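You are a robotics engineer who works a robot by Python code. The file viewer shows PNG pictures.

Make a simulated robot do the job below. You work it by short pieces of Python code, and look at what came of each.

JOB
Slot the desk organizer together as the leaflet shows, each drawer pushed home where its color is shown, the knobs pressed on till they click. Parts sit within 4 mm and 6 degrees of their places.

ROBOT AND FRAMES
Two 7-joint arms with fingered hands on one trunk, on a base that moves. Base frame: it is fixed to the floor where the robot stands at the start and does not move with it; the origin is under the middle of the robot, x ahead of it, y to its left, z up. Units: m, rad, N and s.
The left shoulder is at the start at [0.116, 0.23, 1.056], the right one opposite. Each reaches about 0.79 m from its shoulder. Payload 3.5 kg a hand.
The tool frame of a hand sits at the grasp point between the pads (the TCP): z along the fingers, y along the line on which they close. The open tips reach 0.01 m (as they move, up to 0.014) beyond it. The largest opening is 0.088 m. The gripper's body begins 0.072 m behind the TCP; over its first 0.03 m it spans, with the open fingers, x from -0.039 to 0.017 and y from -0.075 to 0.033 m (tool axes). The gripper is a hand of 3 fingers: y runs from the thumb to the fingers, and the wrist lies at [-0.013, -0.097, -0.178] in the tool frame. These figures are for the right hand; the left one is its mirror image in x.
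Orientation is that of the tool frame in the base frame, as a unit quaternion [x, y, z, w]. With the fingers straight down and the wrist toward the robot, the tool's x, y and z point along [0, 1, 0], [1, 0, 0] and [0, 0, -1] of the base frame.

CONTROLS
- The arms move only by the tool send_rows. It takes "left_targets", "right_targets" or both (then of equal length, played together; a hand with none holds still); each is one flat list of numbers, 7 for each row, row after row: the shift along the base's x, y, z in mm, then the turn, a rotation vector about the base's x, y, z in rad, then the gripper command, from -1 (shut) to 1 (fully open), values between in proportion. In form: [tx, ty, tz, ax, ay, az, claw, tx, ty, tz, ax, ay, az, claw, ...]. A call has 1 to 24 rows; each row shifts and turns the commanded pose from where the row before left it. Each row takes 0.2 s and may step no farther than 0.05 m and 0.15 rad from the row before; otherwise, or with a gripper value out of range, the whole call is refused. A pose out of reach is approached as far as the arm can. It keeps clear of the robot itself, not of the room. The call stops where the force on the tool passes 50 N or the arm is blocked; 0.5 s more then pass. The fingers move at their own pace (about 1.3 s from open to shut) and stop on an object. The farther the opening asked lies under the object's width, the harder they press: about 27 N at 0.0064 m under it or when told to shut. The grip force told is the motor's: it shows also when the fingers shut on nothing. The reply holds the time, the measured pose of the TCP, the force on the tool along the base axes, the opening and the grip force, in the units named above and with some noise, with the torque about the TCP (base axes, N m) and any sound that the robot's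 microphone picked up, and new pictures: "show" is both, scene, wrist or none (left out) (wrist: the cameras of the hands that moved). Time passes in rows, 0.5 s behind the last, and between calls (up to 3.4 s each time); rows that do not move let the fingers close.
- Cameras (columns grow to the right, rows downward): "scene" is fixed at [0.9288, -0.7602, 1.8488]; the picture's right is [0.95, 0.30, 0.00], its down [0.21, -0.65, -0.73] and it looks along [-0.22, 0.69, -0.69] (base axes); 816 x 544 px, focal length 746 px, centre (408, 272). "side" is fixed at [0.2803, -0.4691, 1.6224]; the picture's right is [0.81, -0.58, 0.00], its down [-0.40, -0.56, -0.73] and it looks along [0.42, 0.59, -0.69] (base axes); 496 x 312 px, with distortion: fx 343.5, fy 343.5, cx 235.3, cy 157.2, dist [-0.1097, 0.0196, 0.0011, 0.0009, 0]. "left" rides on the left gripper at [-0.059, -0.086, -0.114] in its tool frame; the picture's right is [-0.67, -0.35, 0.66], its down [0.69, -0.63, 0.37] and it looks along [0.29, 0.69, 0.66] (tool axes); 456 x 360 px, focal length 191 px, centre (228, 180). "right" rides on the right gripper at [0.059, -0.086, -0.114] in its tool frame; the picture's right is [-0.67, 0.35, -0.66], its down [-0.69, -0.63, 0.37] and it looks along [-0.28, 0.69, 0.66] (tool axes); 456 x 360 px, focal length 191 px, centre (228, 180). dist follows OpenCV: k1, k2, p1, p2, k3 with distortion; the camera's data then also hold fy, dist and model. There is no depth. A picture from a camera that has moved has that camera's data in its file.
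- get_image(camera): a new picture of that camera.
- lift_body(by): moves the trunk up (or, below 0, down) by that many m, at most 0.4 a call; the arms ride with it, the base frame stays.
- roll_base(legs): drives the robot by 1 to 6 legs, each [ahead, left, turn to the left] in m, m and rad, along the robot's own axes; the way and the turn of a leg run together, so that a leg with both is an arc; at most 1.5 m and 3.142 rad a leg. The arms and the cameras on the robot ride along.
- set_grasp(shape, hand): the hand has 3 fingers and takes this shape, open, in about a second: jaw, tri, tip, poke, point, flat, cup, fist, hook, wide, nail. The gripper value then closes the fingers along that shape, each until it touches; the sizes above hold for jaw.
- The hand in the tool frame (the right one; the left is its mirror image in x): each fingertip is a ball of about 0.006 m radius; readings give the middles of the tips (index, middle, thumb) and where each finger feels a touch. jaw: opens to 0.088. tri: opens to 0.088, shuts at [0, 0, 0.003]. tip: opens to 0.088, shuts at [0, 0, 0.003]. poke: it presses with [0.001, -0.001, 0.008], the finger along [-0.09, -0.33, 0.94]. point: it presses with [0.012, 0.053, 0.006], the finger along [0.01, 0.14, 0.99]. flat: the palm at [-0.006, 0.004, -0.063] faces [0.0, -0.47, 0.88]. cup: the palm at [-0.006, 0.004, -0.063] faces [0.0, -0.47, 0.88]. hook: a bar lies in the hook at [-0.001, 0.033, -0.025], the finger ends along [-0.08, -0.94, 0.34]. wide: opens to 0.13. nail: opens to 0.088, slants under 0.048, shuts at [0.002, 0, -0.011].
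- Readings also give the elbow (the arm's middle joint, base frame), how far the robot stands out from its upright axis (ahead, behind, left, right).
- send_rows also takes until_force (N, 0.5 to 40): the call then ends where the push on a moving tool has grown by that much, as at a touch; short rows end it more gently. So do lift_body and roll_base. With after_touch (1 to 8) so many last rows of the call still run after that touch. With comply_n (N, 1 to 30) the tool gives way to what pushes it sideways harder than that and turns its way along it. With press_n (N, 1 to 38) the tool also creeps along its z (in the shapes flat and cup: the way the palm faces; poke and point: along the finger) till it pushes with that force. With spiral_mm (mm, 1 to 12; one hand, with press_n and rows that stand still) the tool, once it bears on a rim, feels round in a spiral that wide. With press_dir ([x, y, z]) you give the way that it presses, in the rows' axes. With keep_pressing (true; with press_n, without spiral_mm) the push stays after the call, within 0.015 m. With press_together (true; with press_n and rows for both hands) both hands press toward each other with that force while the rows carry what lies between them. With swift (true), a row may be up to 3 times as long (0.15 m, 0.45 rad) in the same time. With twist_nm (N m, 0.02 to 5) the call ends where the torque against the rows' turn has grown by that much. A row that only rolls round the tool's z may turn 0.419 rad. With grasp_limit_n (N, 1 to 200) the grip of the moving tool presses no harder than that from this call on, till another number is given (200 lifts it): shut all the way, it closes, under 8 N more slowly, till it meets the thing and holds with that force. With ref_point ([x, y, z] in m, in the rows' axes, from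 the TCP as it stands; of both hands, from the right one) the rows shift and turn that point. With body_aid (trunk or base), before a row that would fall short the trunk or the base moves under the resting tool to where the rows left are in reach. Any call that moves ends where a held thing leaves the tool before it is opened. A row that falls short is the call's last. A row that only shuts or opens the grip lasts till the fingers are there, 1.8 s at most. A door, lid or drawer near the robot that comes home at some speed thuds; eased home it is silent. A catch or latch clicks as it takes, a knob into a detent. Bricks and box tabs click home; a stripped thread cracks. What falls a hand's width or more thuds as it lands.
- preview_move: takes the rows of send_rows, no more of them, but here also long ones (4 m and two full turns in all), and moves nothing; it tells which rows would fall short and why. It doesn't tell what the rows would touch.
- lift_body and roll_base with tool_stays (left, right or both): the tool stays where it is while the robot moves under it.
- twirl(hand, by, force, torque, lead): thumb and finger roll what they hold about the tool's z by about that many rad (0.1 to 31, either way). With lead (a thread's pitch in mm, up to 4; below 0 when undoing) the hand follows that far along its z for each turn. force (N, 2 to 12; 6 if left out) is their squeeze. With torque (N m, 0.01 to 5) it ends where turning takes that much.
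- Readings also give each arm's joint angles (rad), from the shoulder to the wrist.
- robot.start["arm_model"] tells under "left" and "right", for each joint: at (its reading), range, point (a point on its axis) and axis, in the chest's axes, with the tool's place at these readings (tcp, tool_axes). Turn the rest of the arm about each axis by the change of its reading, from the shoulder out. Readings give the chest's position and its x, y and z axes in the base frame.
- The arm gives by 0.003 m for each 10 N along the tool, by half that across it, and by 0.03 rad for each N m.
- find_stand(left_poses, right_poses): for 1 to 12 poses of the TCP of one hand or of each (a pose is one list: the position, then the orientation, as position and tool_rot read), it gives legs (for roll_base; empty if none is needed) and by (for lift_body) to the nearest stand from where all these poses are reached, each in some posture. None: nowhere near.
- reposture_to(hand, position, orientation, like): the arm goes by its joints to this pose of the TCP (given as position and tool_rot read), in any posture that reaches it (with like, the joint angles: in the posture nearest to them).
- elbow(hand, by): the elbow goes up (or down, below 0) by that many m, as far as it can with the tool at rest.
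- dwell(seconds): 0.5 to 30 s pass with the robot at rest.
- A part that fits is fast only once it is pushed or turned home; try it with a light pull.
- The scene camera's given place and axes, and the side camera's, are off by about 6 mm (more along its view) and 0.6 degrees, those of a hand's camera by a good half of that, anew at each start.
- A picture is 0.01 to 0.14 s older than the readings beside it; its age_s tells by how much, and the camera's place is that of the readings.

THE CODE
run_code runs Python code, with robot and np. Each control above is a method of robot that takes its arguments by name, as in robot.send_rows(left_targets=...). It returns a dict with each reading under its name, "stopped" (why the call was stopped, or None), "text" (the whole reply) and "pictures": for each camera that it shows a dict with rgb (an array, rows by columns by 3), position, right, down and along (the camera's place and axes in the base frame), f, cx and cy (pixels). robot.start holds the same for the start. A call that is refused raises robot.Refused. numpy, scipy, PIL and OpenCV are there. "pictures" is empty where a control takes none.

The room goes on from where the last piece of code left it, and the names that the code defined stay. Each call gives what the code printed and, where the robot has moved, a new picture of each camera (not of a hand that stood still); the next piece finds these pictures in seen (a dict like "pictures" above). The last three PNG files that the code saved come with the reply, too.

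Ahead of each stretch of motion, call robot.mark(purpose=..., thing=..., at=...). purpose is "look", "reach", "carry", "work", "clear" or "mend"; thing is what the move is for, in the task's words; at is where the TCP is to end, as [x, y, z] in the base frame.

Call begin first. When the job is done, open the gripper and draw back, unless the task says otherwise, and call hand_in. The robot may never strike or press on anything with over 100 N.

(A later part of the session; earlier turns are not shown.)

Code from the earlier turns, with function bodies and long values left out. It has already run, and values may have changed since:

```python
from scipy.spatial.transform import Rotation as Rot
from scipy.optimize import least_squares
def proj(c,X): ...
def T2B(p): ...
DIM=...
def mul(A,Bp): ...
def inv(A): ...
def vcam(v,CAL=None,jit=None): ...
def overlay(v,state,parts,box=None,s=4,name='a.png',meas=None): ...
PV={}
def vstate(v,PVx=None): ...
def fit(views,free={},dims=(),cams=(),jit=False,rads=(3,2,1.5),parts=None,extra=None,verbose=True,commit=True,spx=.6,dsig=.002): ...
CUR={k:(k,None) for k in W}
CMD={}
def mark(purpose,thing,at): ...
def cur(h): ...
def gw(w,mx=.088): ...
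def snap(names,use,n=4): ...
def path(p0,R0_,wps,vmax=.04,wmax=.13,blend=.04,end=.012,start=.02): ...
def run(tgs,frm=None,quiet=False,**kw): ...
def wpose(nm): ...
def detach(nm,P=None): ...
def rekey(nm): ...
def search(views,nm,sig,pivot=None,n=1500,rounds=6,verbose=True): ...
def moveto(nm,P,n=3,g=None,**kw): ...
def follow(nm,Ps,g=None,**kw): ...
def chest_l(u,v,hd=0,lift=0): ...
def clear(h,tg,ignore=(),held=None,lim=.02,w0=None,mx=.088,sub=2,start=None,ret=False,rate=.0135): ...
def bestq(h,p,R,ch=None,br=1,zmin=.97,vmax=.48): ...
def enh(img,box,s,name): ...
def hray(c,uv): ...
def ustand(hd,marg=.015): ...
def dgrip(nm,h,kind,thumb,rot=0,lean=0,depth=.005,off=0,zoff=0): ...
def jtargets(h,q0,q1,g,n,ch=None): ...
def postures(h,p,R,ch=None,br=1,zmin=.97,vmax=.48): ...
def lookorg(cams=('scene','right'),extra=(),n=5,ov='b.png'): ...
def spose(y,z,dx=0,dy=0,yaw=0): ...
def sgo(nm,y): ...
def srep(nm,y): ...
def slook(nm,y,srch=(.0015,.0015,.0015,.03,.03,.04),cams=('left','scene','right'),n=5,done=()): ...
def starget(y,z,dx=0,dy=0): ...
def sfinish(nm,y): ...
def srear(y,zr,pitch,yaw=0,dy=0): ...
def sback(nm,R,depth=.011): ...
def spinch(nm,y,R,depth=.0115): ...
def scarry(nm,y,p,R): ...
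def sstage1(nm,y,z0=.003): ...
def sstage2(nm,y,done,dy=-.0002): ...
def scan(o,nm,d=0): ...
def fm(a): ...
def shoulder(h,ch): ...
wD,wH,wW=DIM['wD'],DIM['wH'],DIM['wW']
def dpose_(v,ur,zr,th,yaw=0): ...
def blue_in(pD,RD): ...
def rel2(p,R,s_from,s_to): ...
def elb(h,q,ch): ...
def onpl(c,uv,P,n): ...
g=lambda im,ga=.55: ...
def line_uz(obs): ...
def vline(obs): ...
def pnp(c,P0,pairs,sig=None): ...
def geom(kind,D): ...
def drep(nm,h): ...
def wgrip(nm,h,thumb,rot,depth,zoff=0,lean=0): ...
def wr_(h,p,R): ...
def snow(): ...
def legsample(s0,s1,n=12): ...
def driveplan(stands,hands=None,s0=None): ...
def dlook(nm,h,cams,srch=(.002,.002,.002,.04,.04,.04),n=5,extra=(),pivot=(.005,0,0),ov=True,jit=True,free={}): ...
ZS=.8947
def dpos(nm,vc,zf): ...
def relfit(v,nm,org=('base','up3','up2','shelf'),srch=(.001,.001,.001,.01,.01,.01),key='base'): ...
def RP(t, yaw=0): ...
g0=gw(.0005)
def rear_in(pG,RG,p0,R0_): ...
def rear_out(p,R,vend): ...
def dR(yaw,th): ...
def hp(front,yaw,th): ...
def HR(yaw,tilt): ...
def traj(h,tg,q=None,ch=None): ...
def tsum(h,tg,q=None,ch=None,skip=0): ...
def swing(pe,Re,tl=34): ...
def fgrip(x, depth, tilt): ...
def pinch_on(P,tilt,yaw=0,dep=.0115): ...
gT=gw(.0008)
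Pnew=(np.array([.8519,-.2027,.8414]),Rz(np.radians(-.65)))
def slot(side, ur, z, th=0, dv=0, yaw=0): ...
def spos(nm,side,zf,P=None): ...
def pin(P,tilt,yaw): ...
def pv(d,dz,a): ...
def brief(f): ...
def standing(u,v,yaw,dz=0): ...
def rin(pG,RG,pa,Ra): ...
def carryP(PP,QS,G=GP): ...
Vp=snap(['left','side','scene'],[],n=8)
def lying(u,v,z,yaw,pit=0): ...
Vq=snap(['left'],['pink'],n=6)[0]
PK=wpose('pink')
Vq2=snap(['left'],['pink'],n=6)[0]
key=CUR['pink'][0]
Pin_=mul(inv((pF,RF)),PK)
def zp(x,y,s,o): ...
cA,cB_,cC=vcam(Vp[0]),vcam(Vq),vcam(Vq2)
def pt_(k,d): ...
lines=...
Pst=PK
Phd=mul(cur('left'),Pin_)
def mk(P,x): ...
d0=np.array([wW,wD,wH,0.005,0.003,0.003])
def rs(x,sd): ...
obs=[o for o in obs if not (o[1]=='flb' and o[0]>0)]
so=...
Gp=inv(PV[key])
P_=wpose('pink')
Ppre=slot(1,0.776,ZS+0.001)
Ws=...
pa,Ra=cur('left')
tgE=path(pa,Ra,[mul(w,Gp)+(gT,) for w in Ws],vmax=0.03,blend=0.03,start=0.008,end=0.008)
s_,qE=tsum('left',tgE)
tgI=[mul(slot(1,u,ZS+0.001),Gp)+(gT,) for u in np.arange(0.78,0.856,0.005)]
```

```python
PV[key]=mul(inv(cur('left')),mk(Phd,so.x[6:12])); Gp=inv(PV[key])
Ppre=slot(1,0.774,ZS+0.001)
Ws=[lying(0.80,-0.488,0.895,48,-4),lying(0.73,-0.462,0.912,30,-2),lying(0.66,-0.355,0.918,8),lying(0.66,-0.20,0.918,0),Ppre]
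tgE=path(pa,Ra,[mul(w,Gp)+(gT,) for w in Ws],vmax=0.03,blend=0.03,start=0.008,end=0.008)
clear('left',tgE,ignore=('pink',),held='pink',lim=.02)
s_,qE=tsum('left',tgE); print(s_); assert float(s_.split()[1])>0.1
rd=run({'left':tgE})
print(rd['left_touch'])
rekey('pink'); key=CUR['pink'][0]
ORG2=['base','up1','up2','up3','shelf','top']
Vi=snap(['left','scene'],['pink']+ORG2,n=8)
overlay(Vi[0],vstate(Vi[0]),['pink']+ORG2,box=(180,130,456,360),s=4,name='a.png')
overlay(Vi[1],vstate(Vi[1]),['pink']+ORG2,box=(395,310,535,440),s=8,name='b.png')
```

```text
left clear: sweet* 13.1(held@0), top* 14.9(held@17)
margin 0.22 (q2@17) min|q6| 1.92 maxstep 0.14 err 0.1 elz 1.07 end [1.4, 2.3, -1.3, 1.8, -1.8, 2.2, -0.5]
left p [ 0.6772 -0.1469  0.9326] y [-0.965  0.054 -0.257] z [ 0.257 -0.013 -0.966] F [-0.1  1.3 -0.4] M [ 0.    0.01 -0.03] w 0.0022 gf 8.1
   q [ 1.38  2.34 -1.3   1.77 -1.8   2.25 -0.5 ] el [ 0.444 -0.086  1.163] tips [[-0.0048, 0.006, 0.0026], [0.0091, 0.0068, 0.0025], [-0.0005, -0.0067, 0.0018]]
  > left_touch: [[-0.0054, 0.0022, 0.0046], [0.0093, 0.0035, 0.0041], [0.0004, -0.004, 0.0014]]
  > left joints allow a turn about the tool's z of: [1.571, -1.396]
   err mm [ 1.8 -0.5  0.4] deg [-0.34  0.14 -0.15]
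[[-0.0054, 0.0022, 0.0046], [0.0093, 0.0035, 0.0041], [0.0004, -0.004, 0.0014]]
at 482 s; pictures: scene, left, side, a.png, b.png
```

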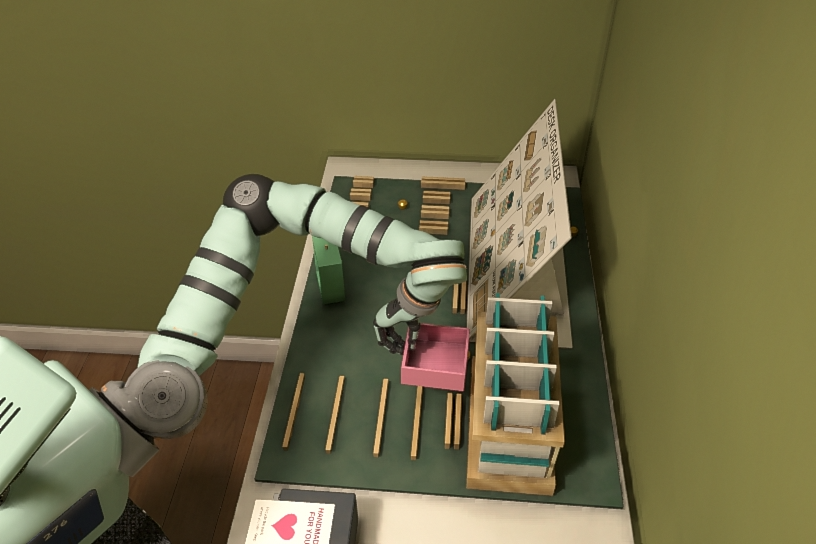

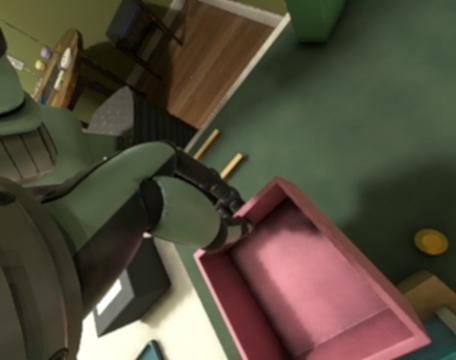

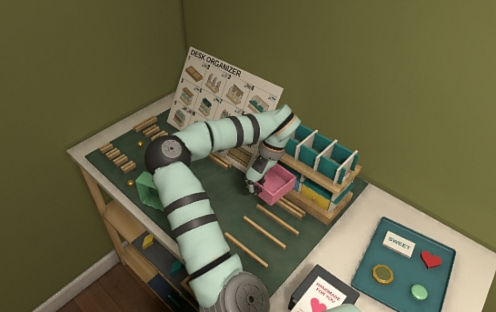

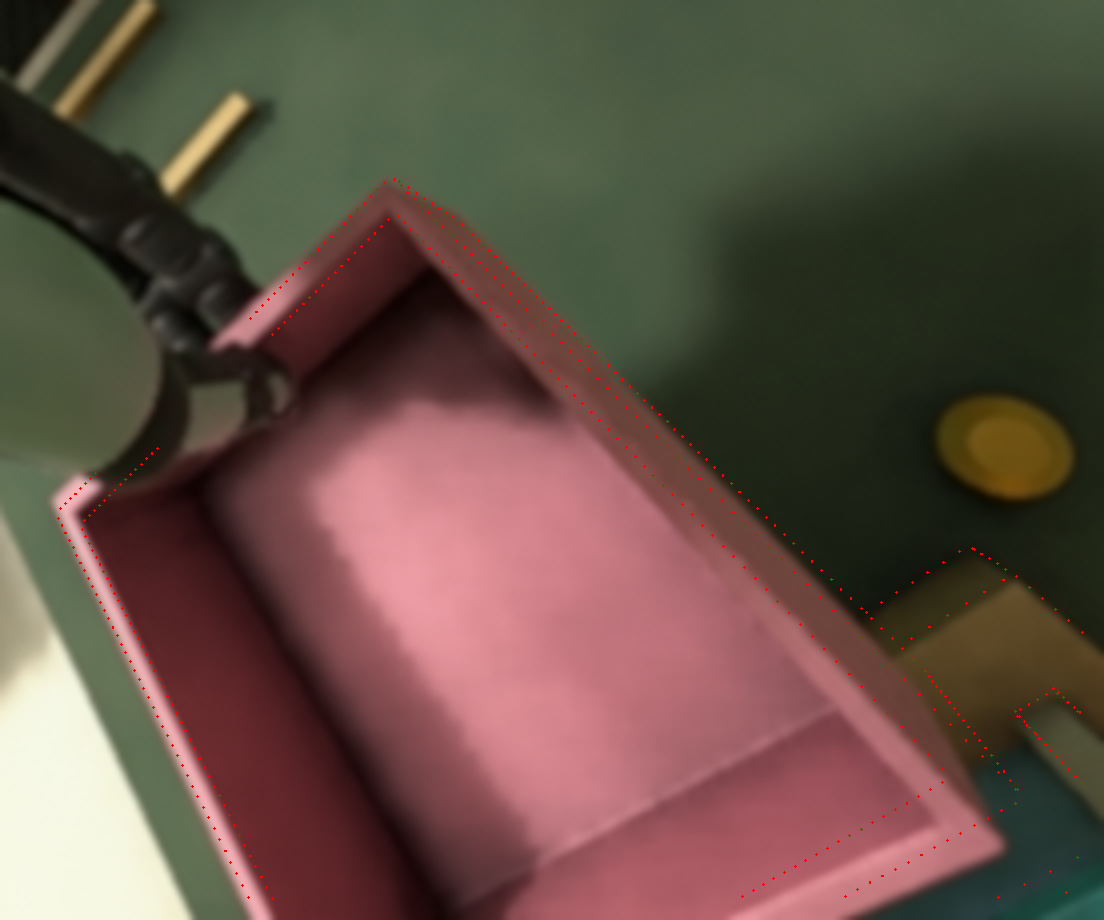

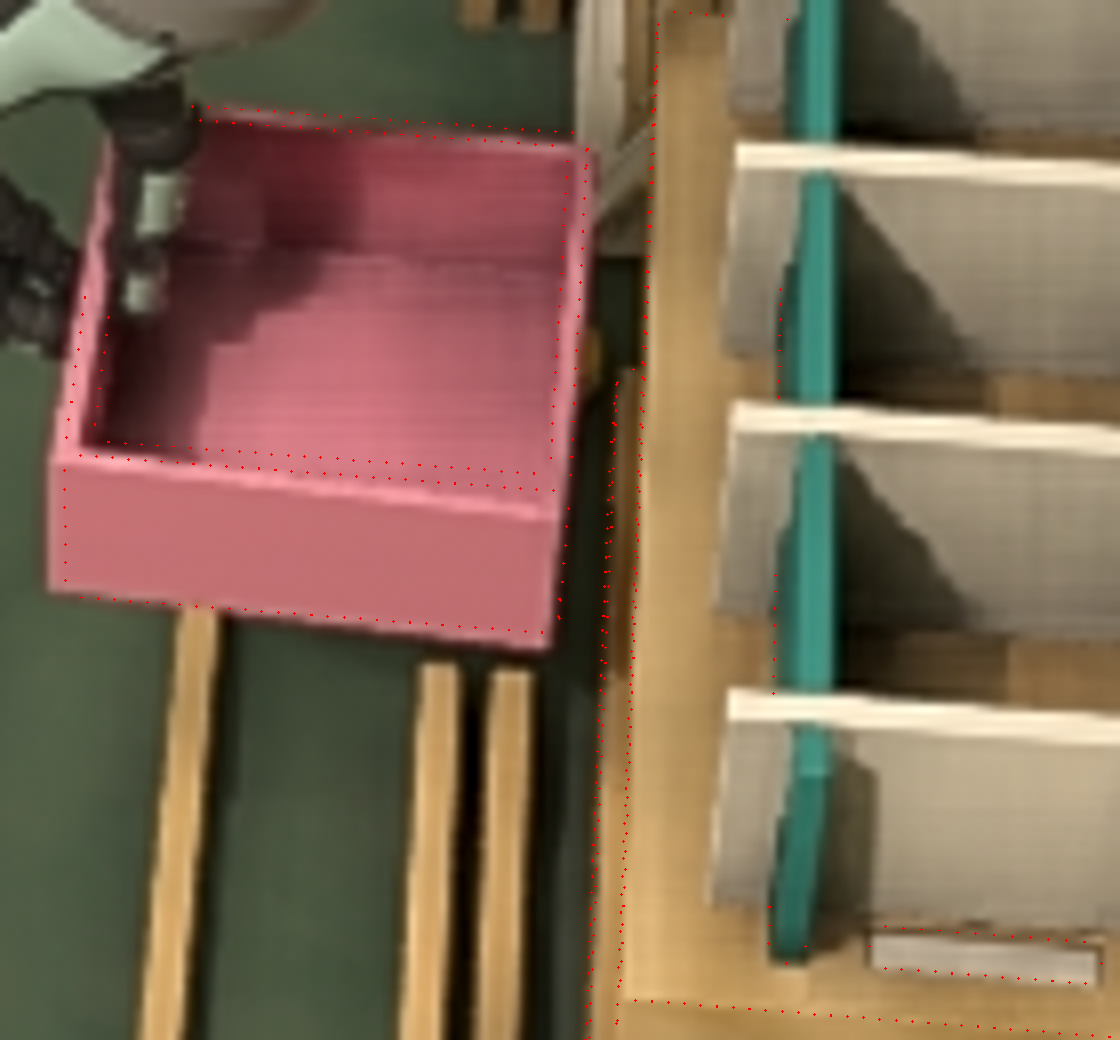

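```python
search(Vi,'pink',(0.001,0.001,0.001,0.02,0.02,0.03),pivot=(0.0026,0,0.01),n=3000)
fit(Vi,free={key:(0.002,0.002,0.002,0.03,0.03,0.03)},rads=(2,1.5,1.2),jit=True)
overlay(Vi[0],vstate(Vi[0]),['pink']+ORG2,box=(180,130,456,360),s=4,name='a.png')
overlay(Vi[1],vstate(Vi[1]),['pink']+ORG2,box=(395,310,535,440),s=8,name='b.png')
drep('pink','left'); spos('pink',1,ZS)
print([v_.get('jit') for v_ in Vi])
```

```text
search pink 537.3 -> 762.6 [-0.3 -0.1 -2.  -1.5 -2.2  3.1]
views: [('left', 281, 0.21), ('scene', 372, 0.23)]
pink#389 [0.0005 0.0047 0.012 ] rv [ 120.1 -118.8   19.9] moved [-0.4  0.9  0.3 -0.   0.   0.2] sd [0.3 0.2 0.5 0.4 0.2 0.1]
pink [ 0.6757 -0.1473  0.9198] x [ 0.998 -0.06  -0.028] z [ 0.025 -0.047  0.999]
 tips [[-3.9, 5.6, 8.4], [-4.7, -8.3, 8.9], [8.0, 1.6, 13.0]]
 touch [[0.3, 6.2, 7.6], [-1.0, -8.5, 8.3], [5.3, 0.6, 12.7]] x in tool [ 0.005 -0.959  0.284] y in tool [-0.999 -0.017 -0.041]
pink rear in -29.4 dv -3.0 dz 0.3 | front in -127.4 dv 1.9 dz 3.0 | roll 2.6 pitch 1.6 yaw -2.8
[array([ 0.0001, -0.0003,  0.0006, -0.0014,  0.0005,  0.0016]), None]
at 482 s; pictures: a.png, b.png
```

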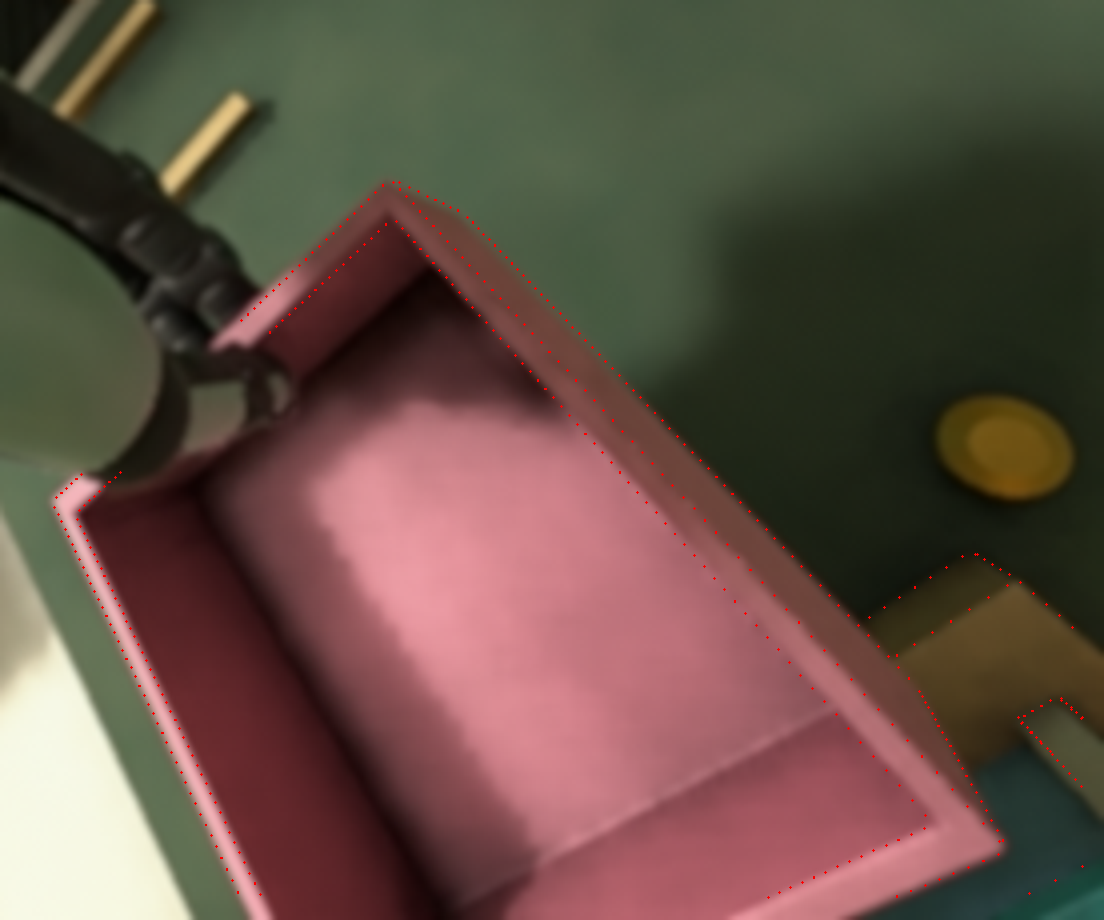

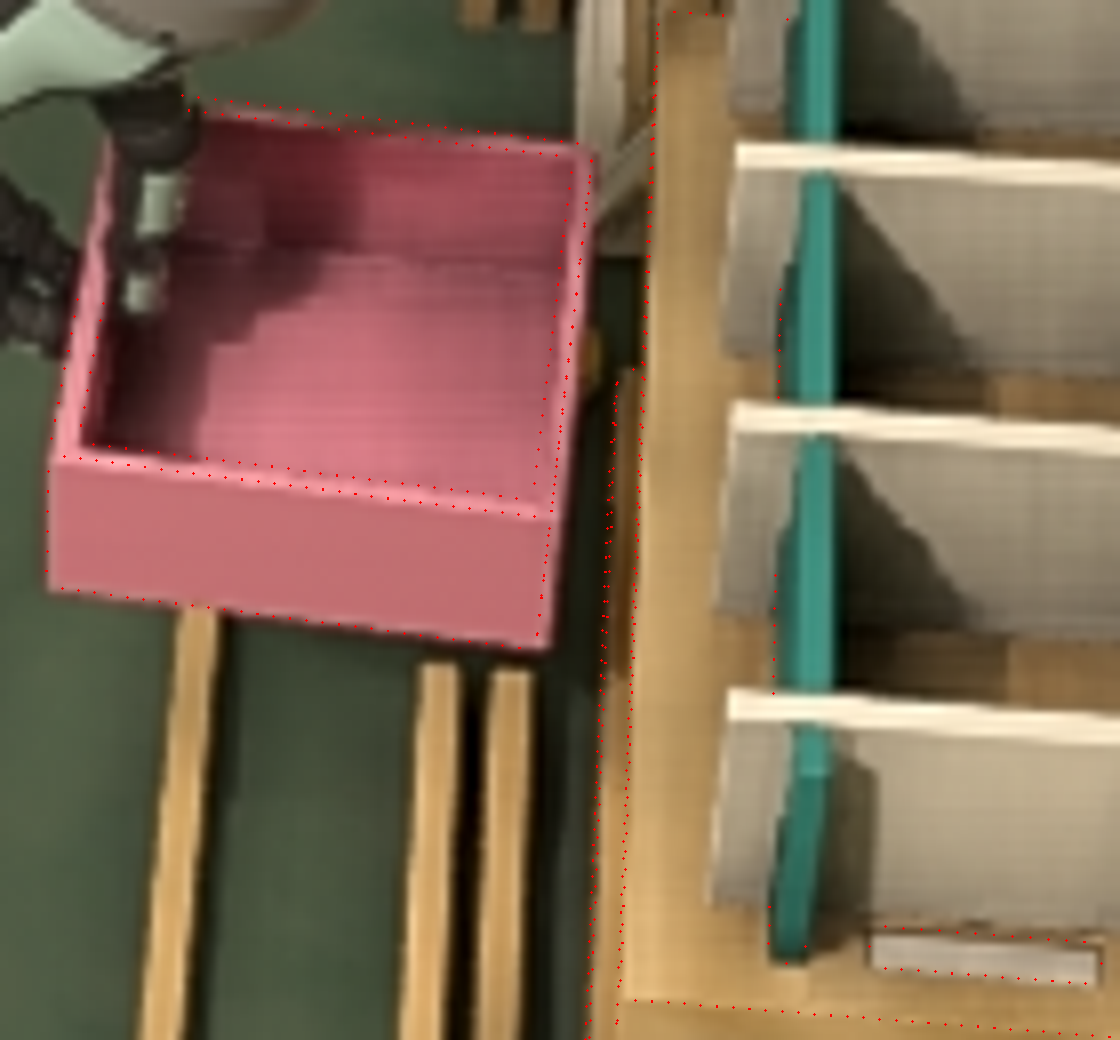

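```python
def remeas(nm,side,zf,srch=(0.0007,0.0007,0.0007,0.01,0.01,0.01),boxS=(405,310,545,440),h='left',boxL=(180,130,456,360)):
    rekey(nm); key=CUR[nm][0]
    Vi=snap([h,'scene'],[nm]+ORG2,n=8)
    search(Vi,nm,srch,pivot=(0.0026,0,0.01),n=1500)
    fit(Vi,free={key:(0.0015,0.0015,0.0015,0.02,0.02,0.02)},rads=(2,1.5,1.2),jit=True)
    overlay(Vi[0],vstate(Vi[0]),[nm]+ORG2,box=boxL,s=4,name='a.png')
    overlay(Vi[1],vstate(Vi[1]),[nm]+ORG2,box=boxS,s=8,name='b.png')
    spos(nm,side,zf); print([None if v_.get('jit') is None else np.round(v_['jit']*1000,1) for v_ in Vi])
    return Vi
rd=moveto('pink',slot(1,0.782,ZS+0.0008),n=3)
Vi=remeas('pink',1,ZS)
```

```text
left p [ 0.6844 -0.1479  0.9303] y [-0.958 -0.003 -0.287] z [ 0.287 -0.04  -0.957] F [-0.2 -0.3 -0.2] M [0.03 0.04 0.04] w 0.0021 gf 8.3
   q [ 1.42  2.34 -1.34  1.75 -1.75  2.2  -0.46] el [ 0.447 -0.087  1.159] tips [[-0.0048, 0.006, 0.0026], [0.0091, 0.0068, 0.0025], [-0.0005, -0.0067, 0.0018]]
  > left_touch: [[-0.0048, 0.0035, 0.0039], [0.0095, 0.0014, 0.0038], [0.0001, -0.0032, 0.0015]]
  > left joints allow a turn about the tool's z of: [1.745, -1.396]
   err mm [-0.  -0.8 -0.1] deg [ 0.29 -0.19 -0.08]
search pink 538.4 -> 756.2 [-0.7 -0.4  0.9 -0.   0.2 -1.1]
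views: [('left', 291, 0.21), ('scene', 342, 0.21)]
pink#390 [-0.0002  0.0051  0.0133] rv [ 119.1 -119.8   19. ] moved [-0.1  0.8  0.3  0.4  0.1  0.1] sd [0.2 0.2 0.5 0.4 0.2 0.1]
pink rear in -20.8 dv 1.1 dz 0.2 | front in -119.0 dv -0.3 dz -0.7 | roll -0.3 pitch -0.5 yaw 0.8
[array([-0.2, -0.3,  0.4, -1. ,  1.2,  0.3]), None]
at 483 s; pictures: scene, left, side, a.png, b.png
```

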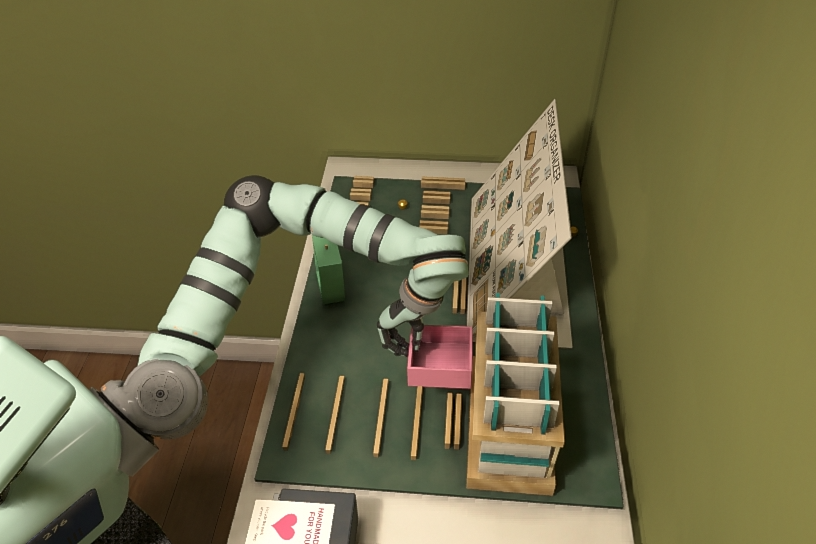

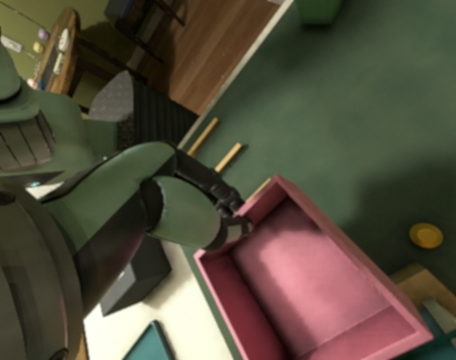

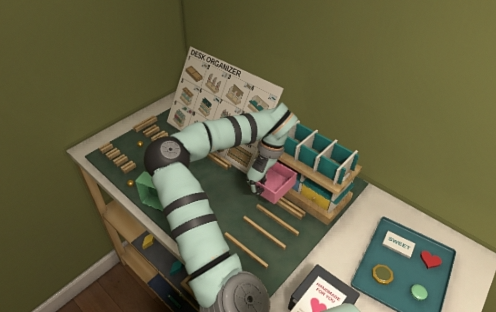

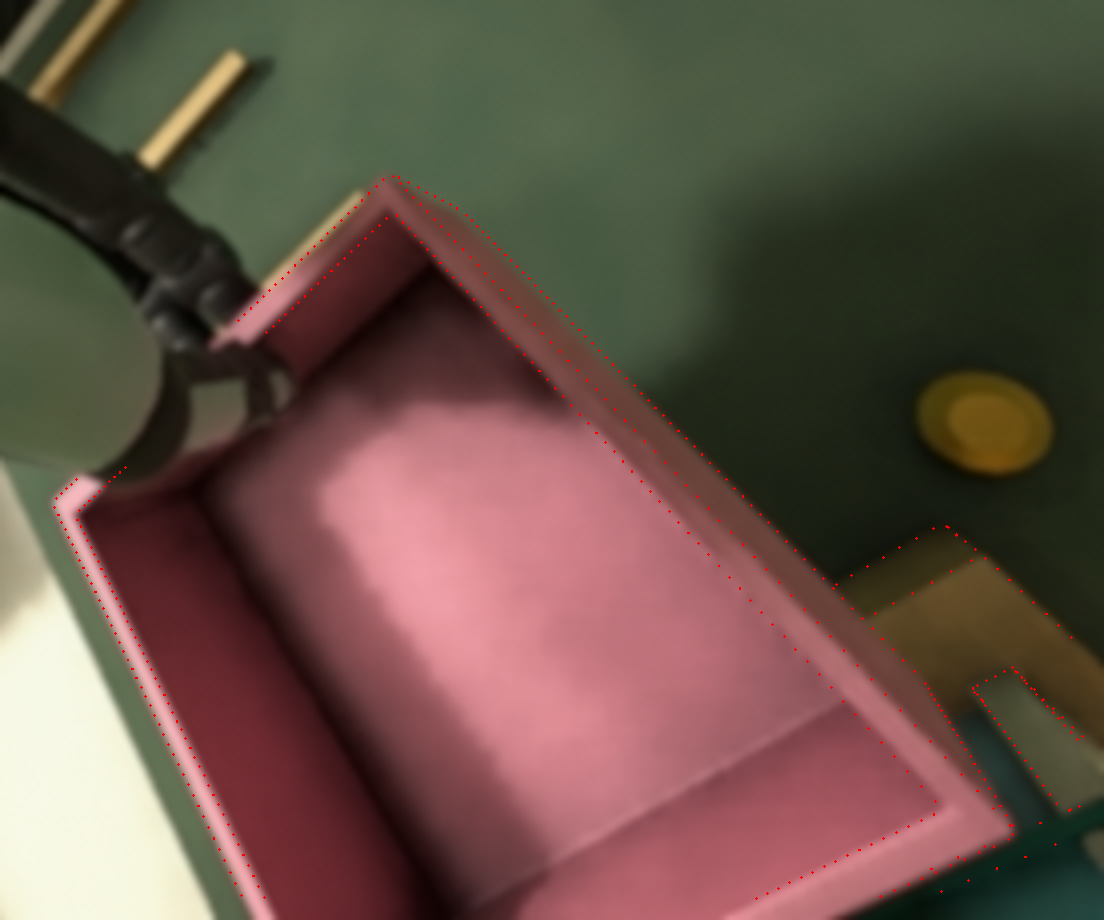

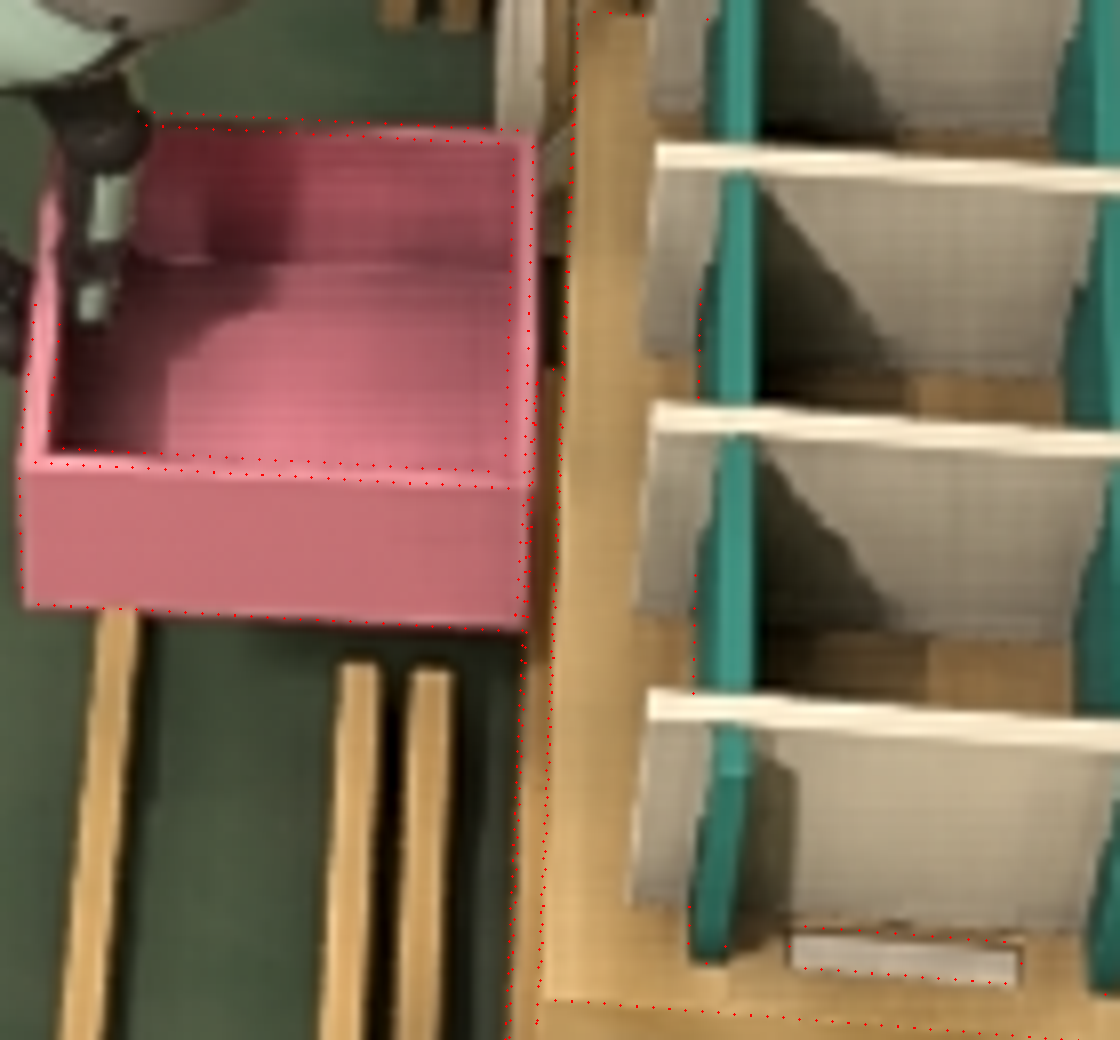

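```python
mark('work','pink drawer',mul(slot(1,0.85,ZS+0.001),Gp)[0])
Ps=[slot(1,u,ZS+dz) for u,dz in [(0.786,0.0005),(0.791,0.0005),(0.796,0.0011),(0.800,0.0013),(0.804,0.0013),(0.807,0.0013)]]
rd=follow('pink',Ps,until_force=2)
Vi=remeas('pink',1,ZS,boxS=(415,310,555,440))
```

```text
left p [ 0.7089 -0.1467  0.9318] y [-0.961  0.005 -0.277] z [ 0.277 -0.034 -0.96 ] F [-0.8  0.4 -1. ] M [0.02 0.06 0.01] w 0.0021 gf 7.9
   q [ 1.37  2.26 -1.28  1.64 -1.79  2.25 -0.52] el [ 0.469 -0.089  1.152] tips [[-0.0048, 0.006, 0.0026], [0.0091, 0.0068, 0.0025], [-0.0005, -0.0067, 0.0018]]
  > left_touch: [[-0.005, 0.0038, 0.0046], [0.0094, 0.0025, 0.0036], [0.0002, -0.0029, 0.0014]]
  > left joints allow a turn about the tool's z of: [1.92, -1.571]
   err mm [-0.7  1.5 -0.5] deg [0.11 0.08 0.41]
search pink 383.6 -> 568.3 [ 1.4 -0.4 -1.4  0.3  0.5 -0.3]
views: [('left', 285, 0.2), ('scene', 321, 0.2)]
pink#391 [0.0016 0.0052 0.0124] rv [ 118.6 -120.8   17.6] moved [ 0.2  0.5  0.5  0.6 -0.  -0.5] sd [0.2 0.2 0.5 0.4 0.2 0.2]
pink rear in 3.2 dv 1.3 dz 3.0 | front in -94.9 dv -0.5 dz 1.7 | roll -0.6 pitch -0.8 yaw 1.0
[array([-0.2, -0.5,  0.7, -1.5,  1.3,  1. ]), None]
at 484 s; pictures: scene, left, side, a.png, b.png
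```

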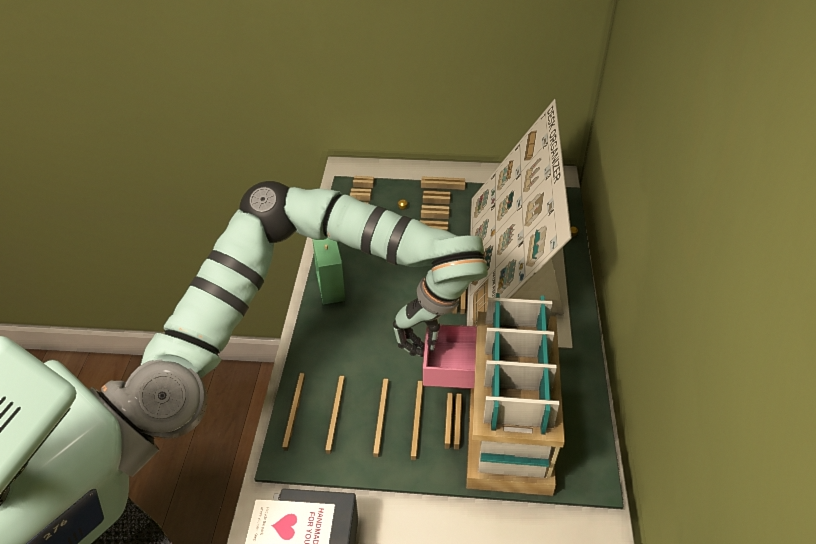

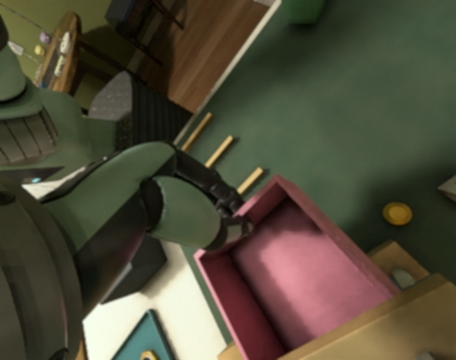

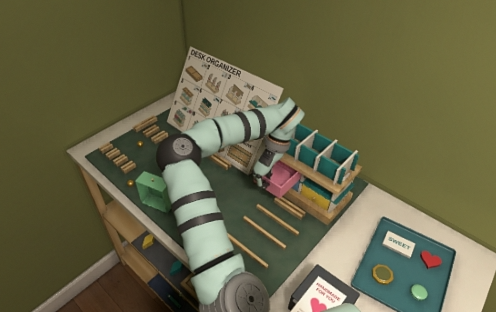

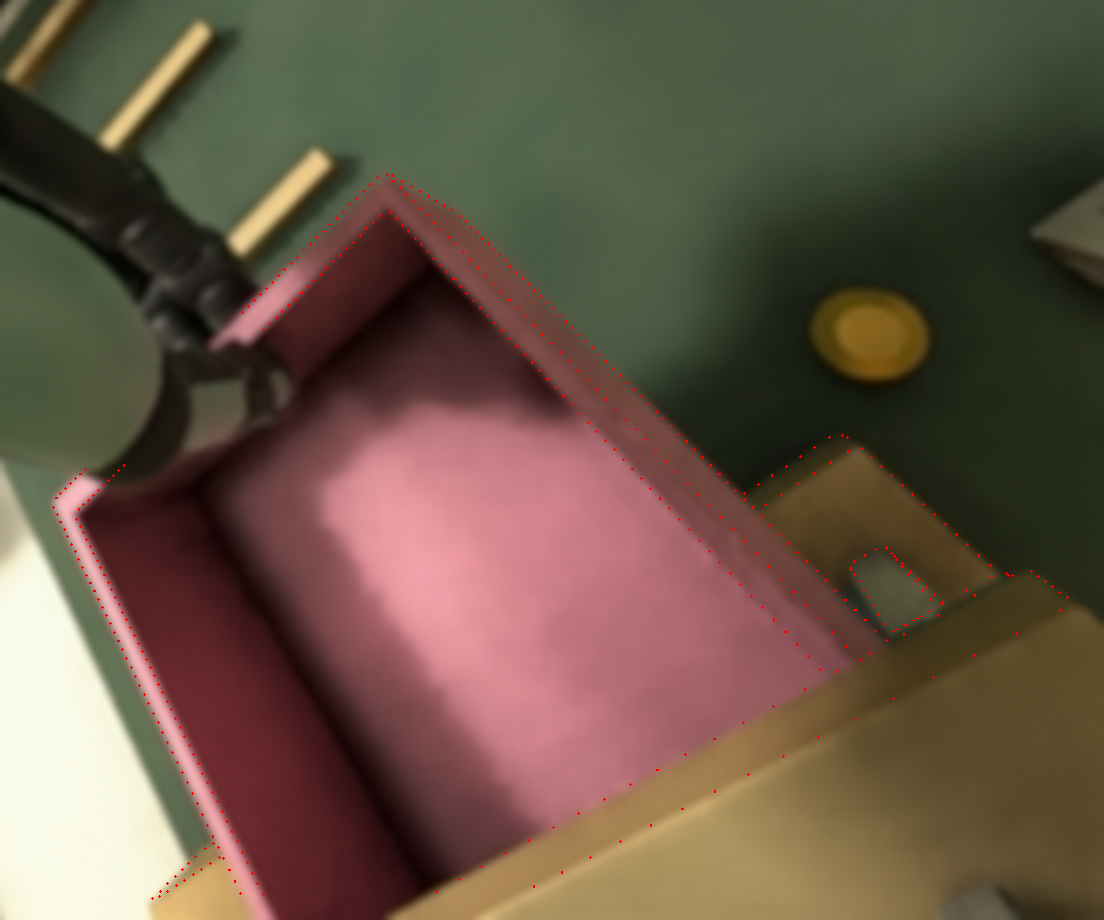

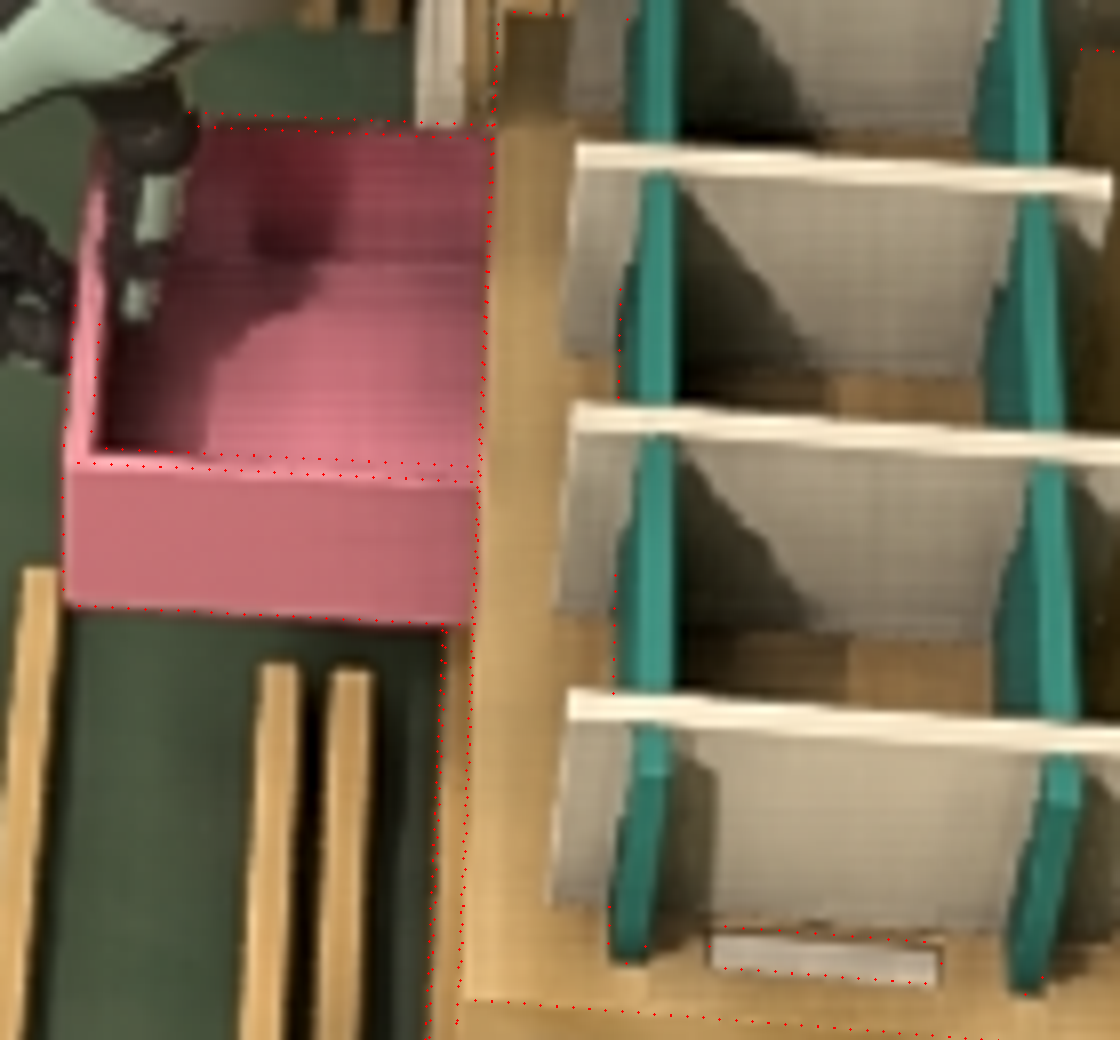

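```python
pc,Rc=CMD['left']; du=Pnew[1][:,0]
tg=[(pc+du*d+np.array([0,-0.0006,-0.0006])*min(1,d/0.01),Rc,gT) for d in np.arange(0.005,0.0421,0.0046)]
clear('left',tg,ignore=('pink',),lim=.03)
rd=run({'left':tg},until_force=2)
Vi=remeas('pink',1,ZS,boxS=(425,310,565,440))
```

```text
left clear: top 15.1(thumb@8)
left p [ 0.7516 -0.1494  0.9324] y [-0.961  0.014 -0.276] z [ 0.275 -0.044 -0.96 ] F [ 0.5  0.3 -0.5] M [0.01 0.03 0.  ] w 0.0023 gf 8.0
   q [ 1.3   2.11 -1.18  1.43 -1.89  2.35 -0.63] el [ 0.51  -0.105  1.14 ] tips [[-0.0048, 0.006, 0.0026], [0.0091, 0.0068, 0.0025], [-0.0005, -0.0067, 0.0018]]
  > left_touch: [[-0.0056, 0.0023, 0.0047], [0.0087, 0.0022, 0.0044], [-0.0001, -0.0032, 0.0008]]
  > left joints allow a turn about the tool's z of: [2.269, -2.094]
   err mm [ 0.3 -0.1  0.7] deg [-0.28  0.12 -0.22]
search pink 247.0 -> 333.5 [-1.1  1.   1.2 -0.5 -0.2 -0. ]
views: [('left', 198, 0.23), ('scene', 304, 0.2)]
pink#392 [0.0003 0.0061 0.0136] rv [ 118.2 -121.2   18. ] moved [-0.2 -0.2  0.1  0.3 -0.1 -0.4] sd [0.2 0.3 0.5 0.8 0.3 0.3]
pink rear in 45.4 dv -0.1 dz 1.8 | front in -52.7 dv -1.6 dz 0.9 | roll -0.8 pitch -0.5 yaw 0.9
[array([ 0.2, -0.1, -0.1,  0.3, -0.1,  0.6]), None]
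at 486 s; pictures: scene, left, side, a.png, b.png
```

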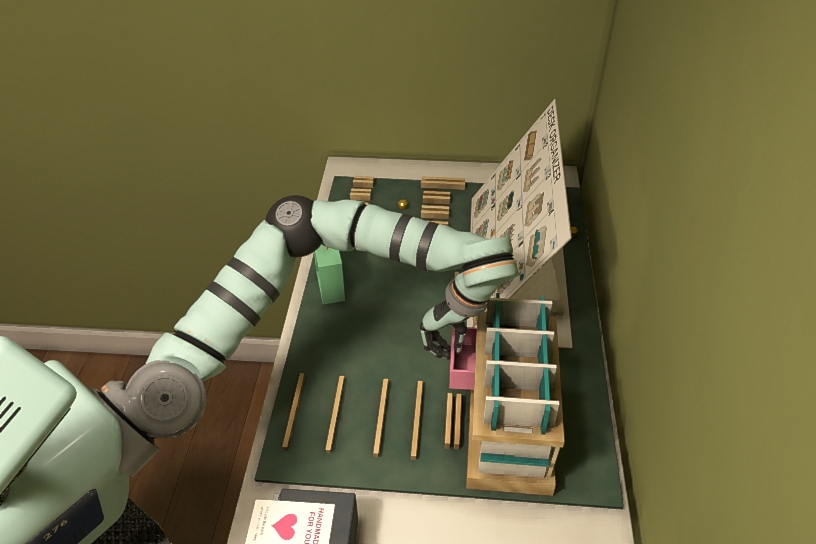

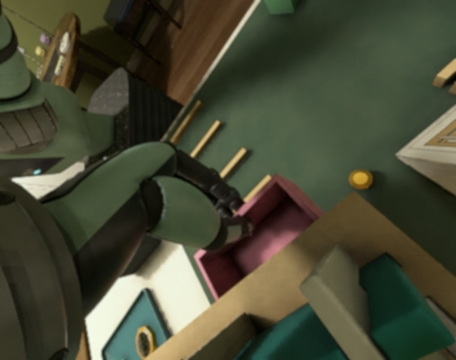

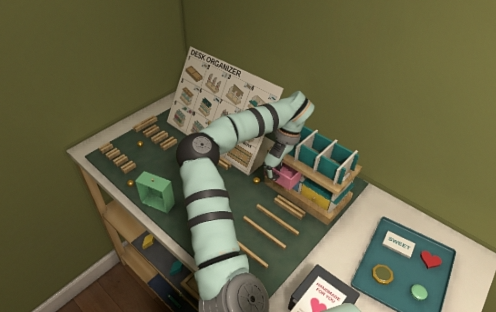

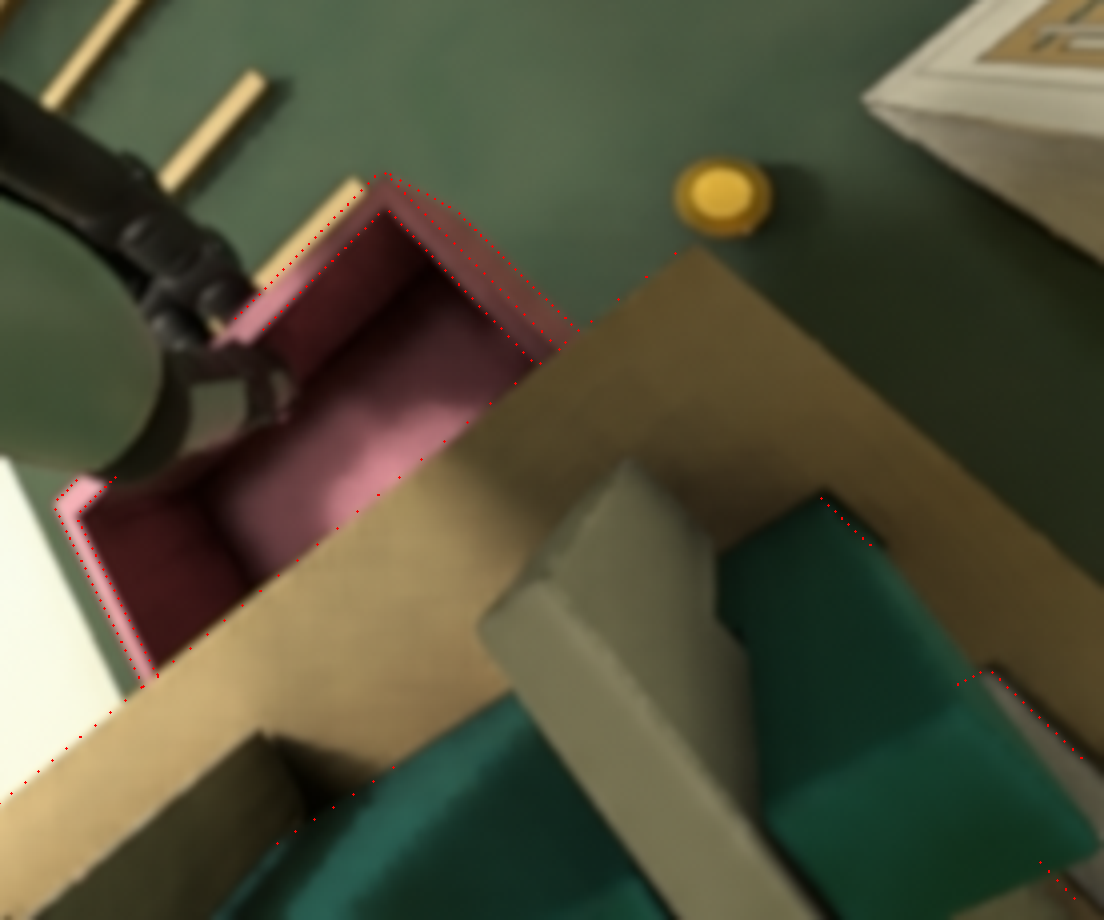

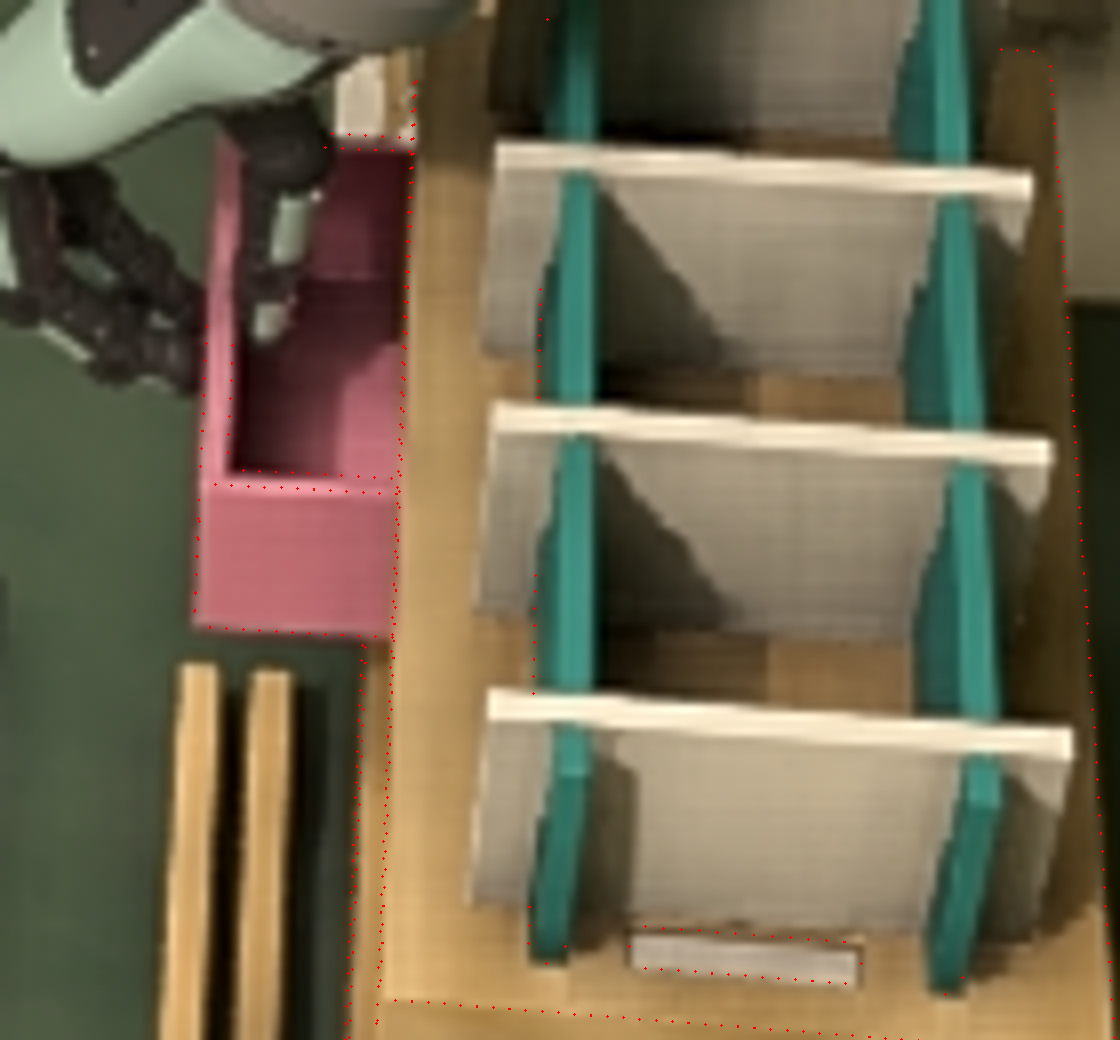

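```python
VK1a=Vi[0]
detach('pink')
p0,R0_=cur('left')
def relpush(p0,R0_,vc,tilt,dv=-0.017,zp_=0.913,yaw=0):
    g18_=gw(.016); vy=vc+dv
    tg=[(p0,R0_,g18_),(p0+[0,0,0.003],R0_,g18_)]+path(p0+[0,0,0.003],R0_,[(np.array([p0[0]-0.003,p0[1],0.951]),RP(22),g18_),(np.array([p0[0]-0.031,p0[1]+dv*0.5,0.948]),RP(40,yaw/2),g18_),(np.array([p0[0]-0.037,vy,zp_+0.006]),RP(tilt-6,yaw),gw(.008)),(np.array([p0[0]-0.023,vy,zp_]),RP(tilt,yaw),g0)],vmax=0.02,blend=0.012,start=0.01,end=0.008)
    tp=[(np.array([u,vy,zp_]),RP(tilt,yaw),g0) for u in np.arange(p0[0]-0.018,0.8035,0.005)]
    return tg,tp
for tilt,yaw in [(62,0),(68,0),(75,0),(68,-12)]:
    tg,tp=relpush(p0,R0_,-0.1495,tilt,yaw=yaw)
    print(tilt,yaw,len(tg),len(tp),tp[-1][0])
    clear('left',tg,lim=0.015)
    clear('left',[t for t in tp if t[0][0]<0.7965]+[(np.array([0.796,tp[0][0][1],tp[0][0][2]]),tp[0][1],g0)],ignore=('pink',),lim=0.02,start=tg[-1][:2],w0=0.0)
    print(tsum('left',tg+tp)[0])
```

```text
62 0 10 14 [ 0.7986 -0.1665  0.913 ]
left clear: pink 0.5(idx@0), top 9.4(thumb@1)
left clear: top -5.1(thumb@13), shelf 6.4(mid@13), s3 13.2(thumb@13), blue 16.5(mid@13), longA 16.8(thumb@13), up2 17.2(mid@13)
margin 0.05 (q2@7) min|q6| 1.14 maxstep 0.20 err 50.4 elz 1.12 end [1.6, 2.4, -1.6, 2.0, -1.8, 1.1, 0.3]
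68 0 11 14 [ 0.7986 -0.1665  0.913 ]
left clear: pink 0.5(idx@0), top 9.4(thumb@1)
left clear: top -3.7(thumb@13), shelf 6.1(mid@13), s3 15.7(thumb@13), blue 16.2(mid@13), up2 17.0(mid@13), longA 18.8(thumb@13)
margin 0.05 (q2@7) min|q6| 0.91 maxstep 0.28 err 78.0 elz 1.12 end [1.5, 2.4, -1.6, 2.1, -1.8, 0.9, 0.4]
75 0 12 14 [ 0.7986 -0.1665  0.913 ]
left clear: pink 0.5(idx@0), top 9.4(thumb@1)
left clear: top -0.8(thumb@13), shelf 5.8(mid@13), blue 15.9(mid@13), up2 16.9(mid@13), s3 18.4(thumb@13)
margin 0.05 (q2@7) min|q6| 0.62 maxstep 0.34 err 109.3 elz 1.12 end [1.4, 2.5, -1.5, 2.1, -1.9, 0.7, 0.7]
68 -12 11 14 [ 0.7986 -0.1665  0.913 ]
left clear: pink 0.5(idx@0), top 9.4(thumb@1)
left clear: top -3.8(thumb@13), shelf 5.7(idx@13), s3 15.8(thumb@13), blue 15.8(idx@13), up2 17.6(mid@13), longA 18.7(thumb@13)
margin 0.05 (q2@7) min|q6| 0.73 maxstep 0.35 err 99.1 elz 1.12 end [1.4, 2.5, -1.5, 2.0, -1.5, 0.8, 0.0]
at 486 s; pictures: none, as the robot has not moved
```

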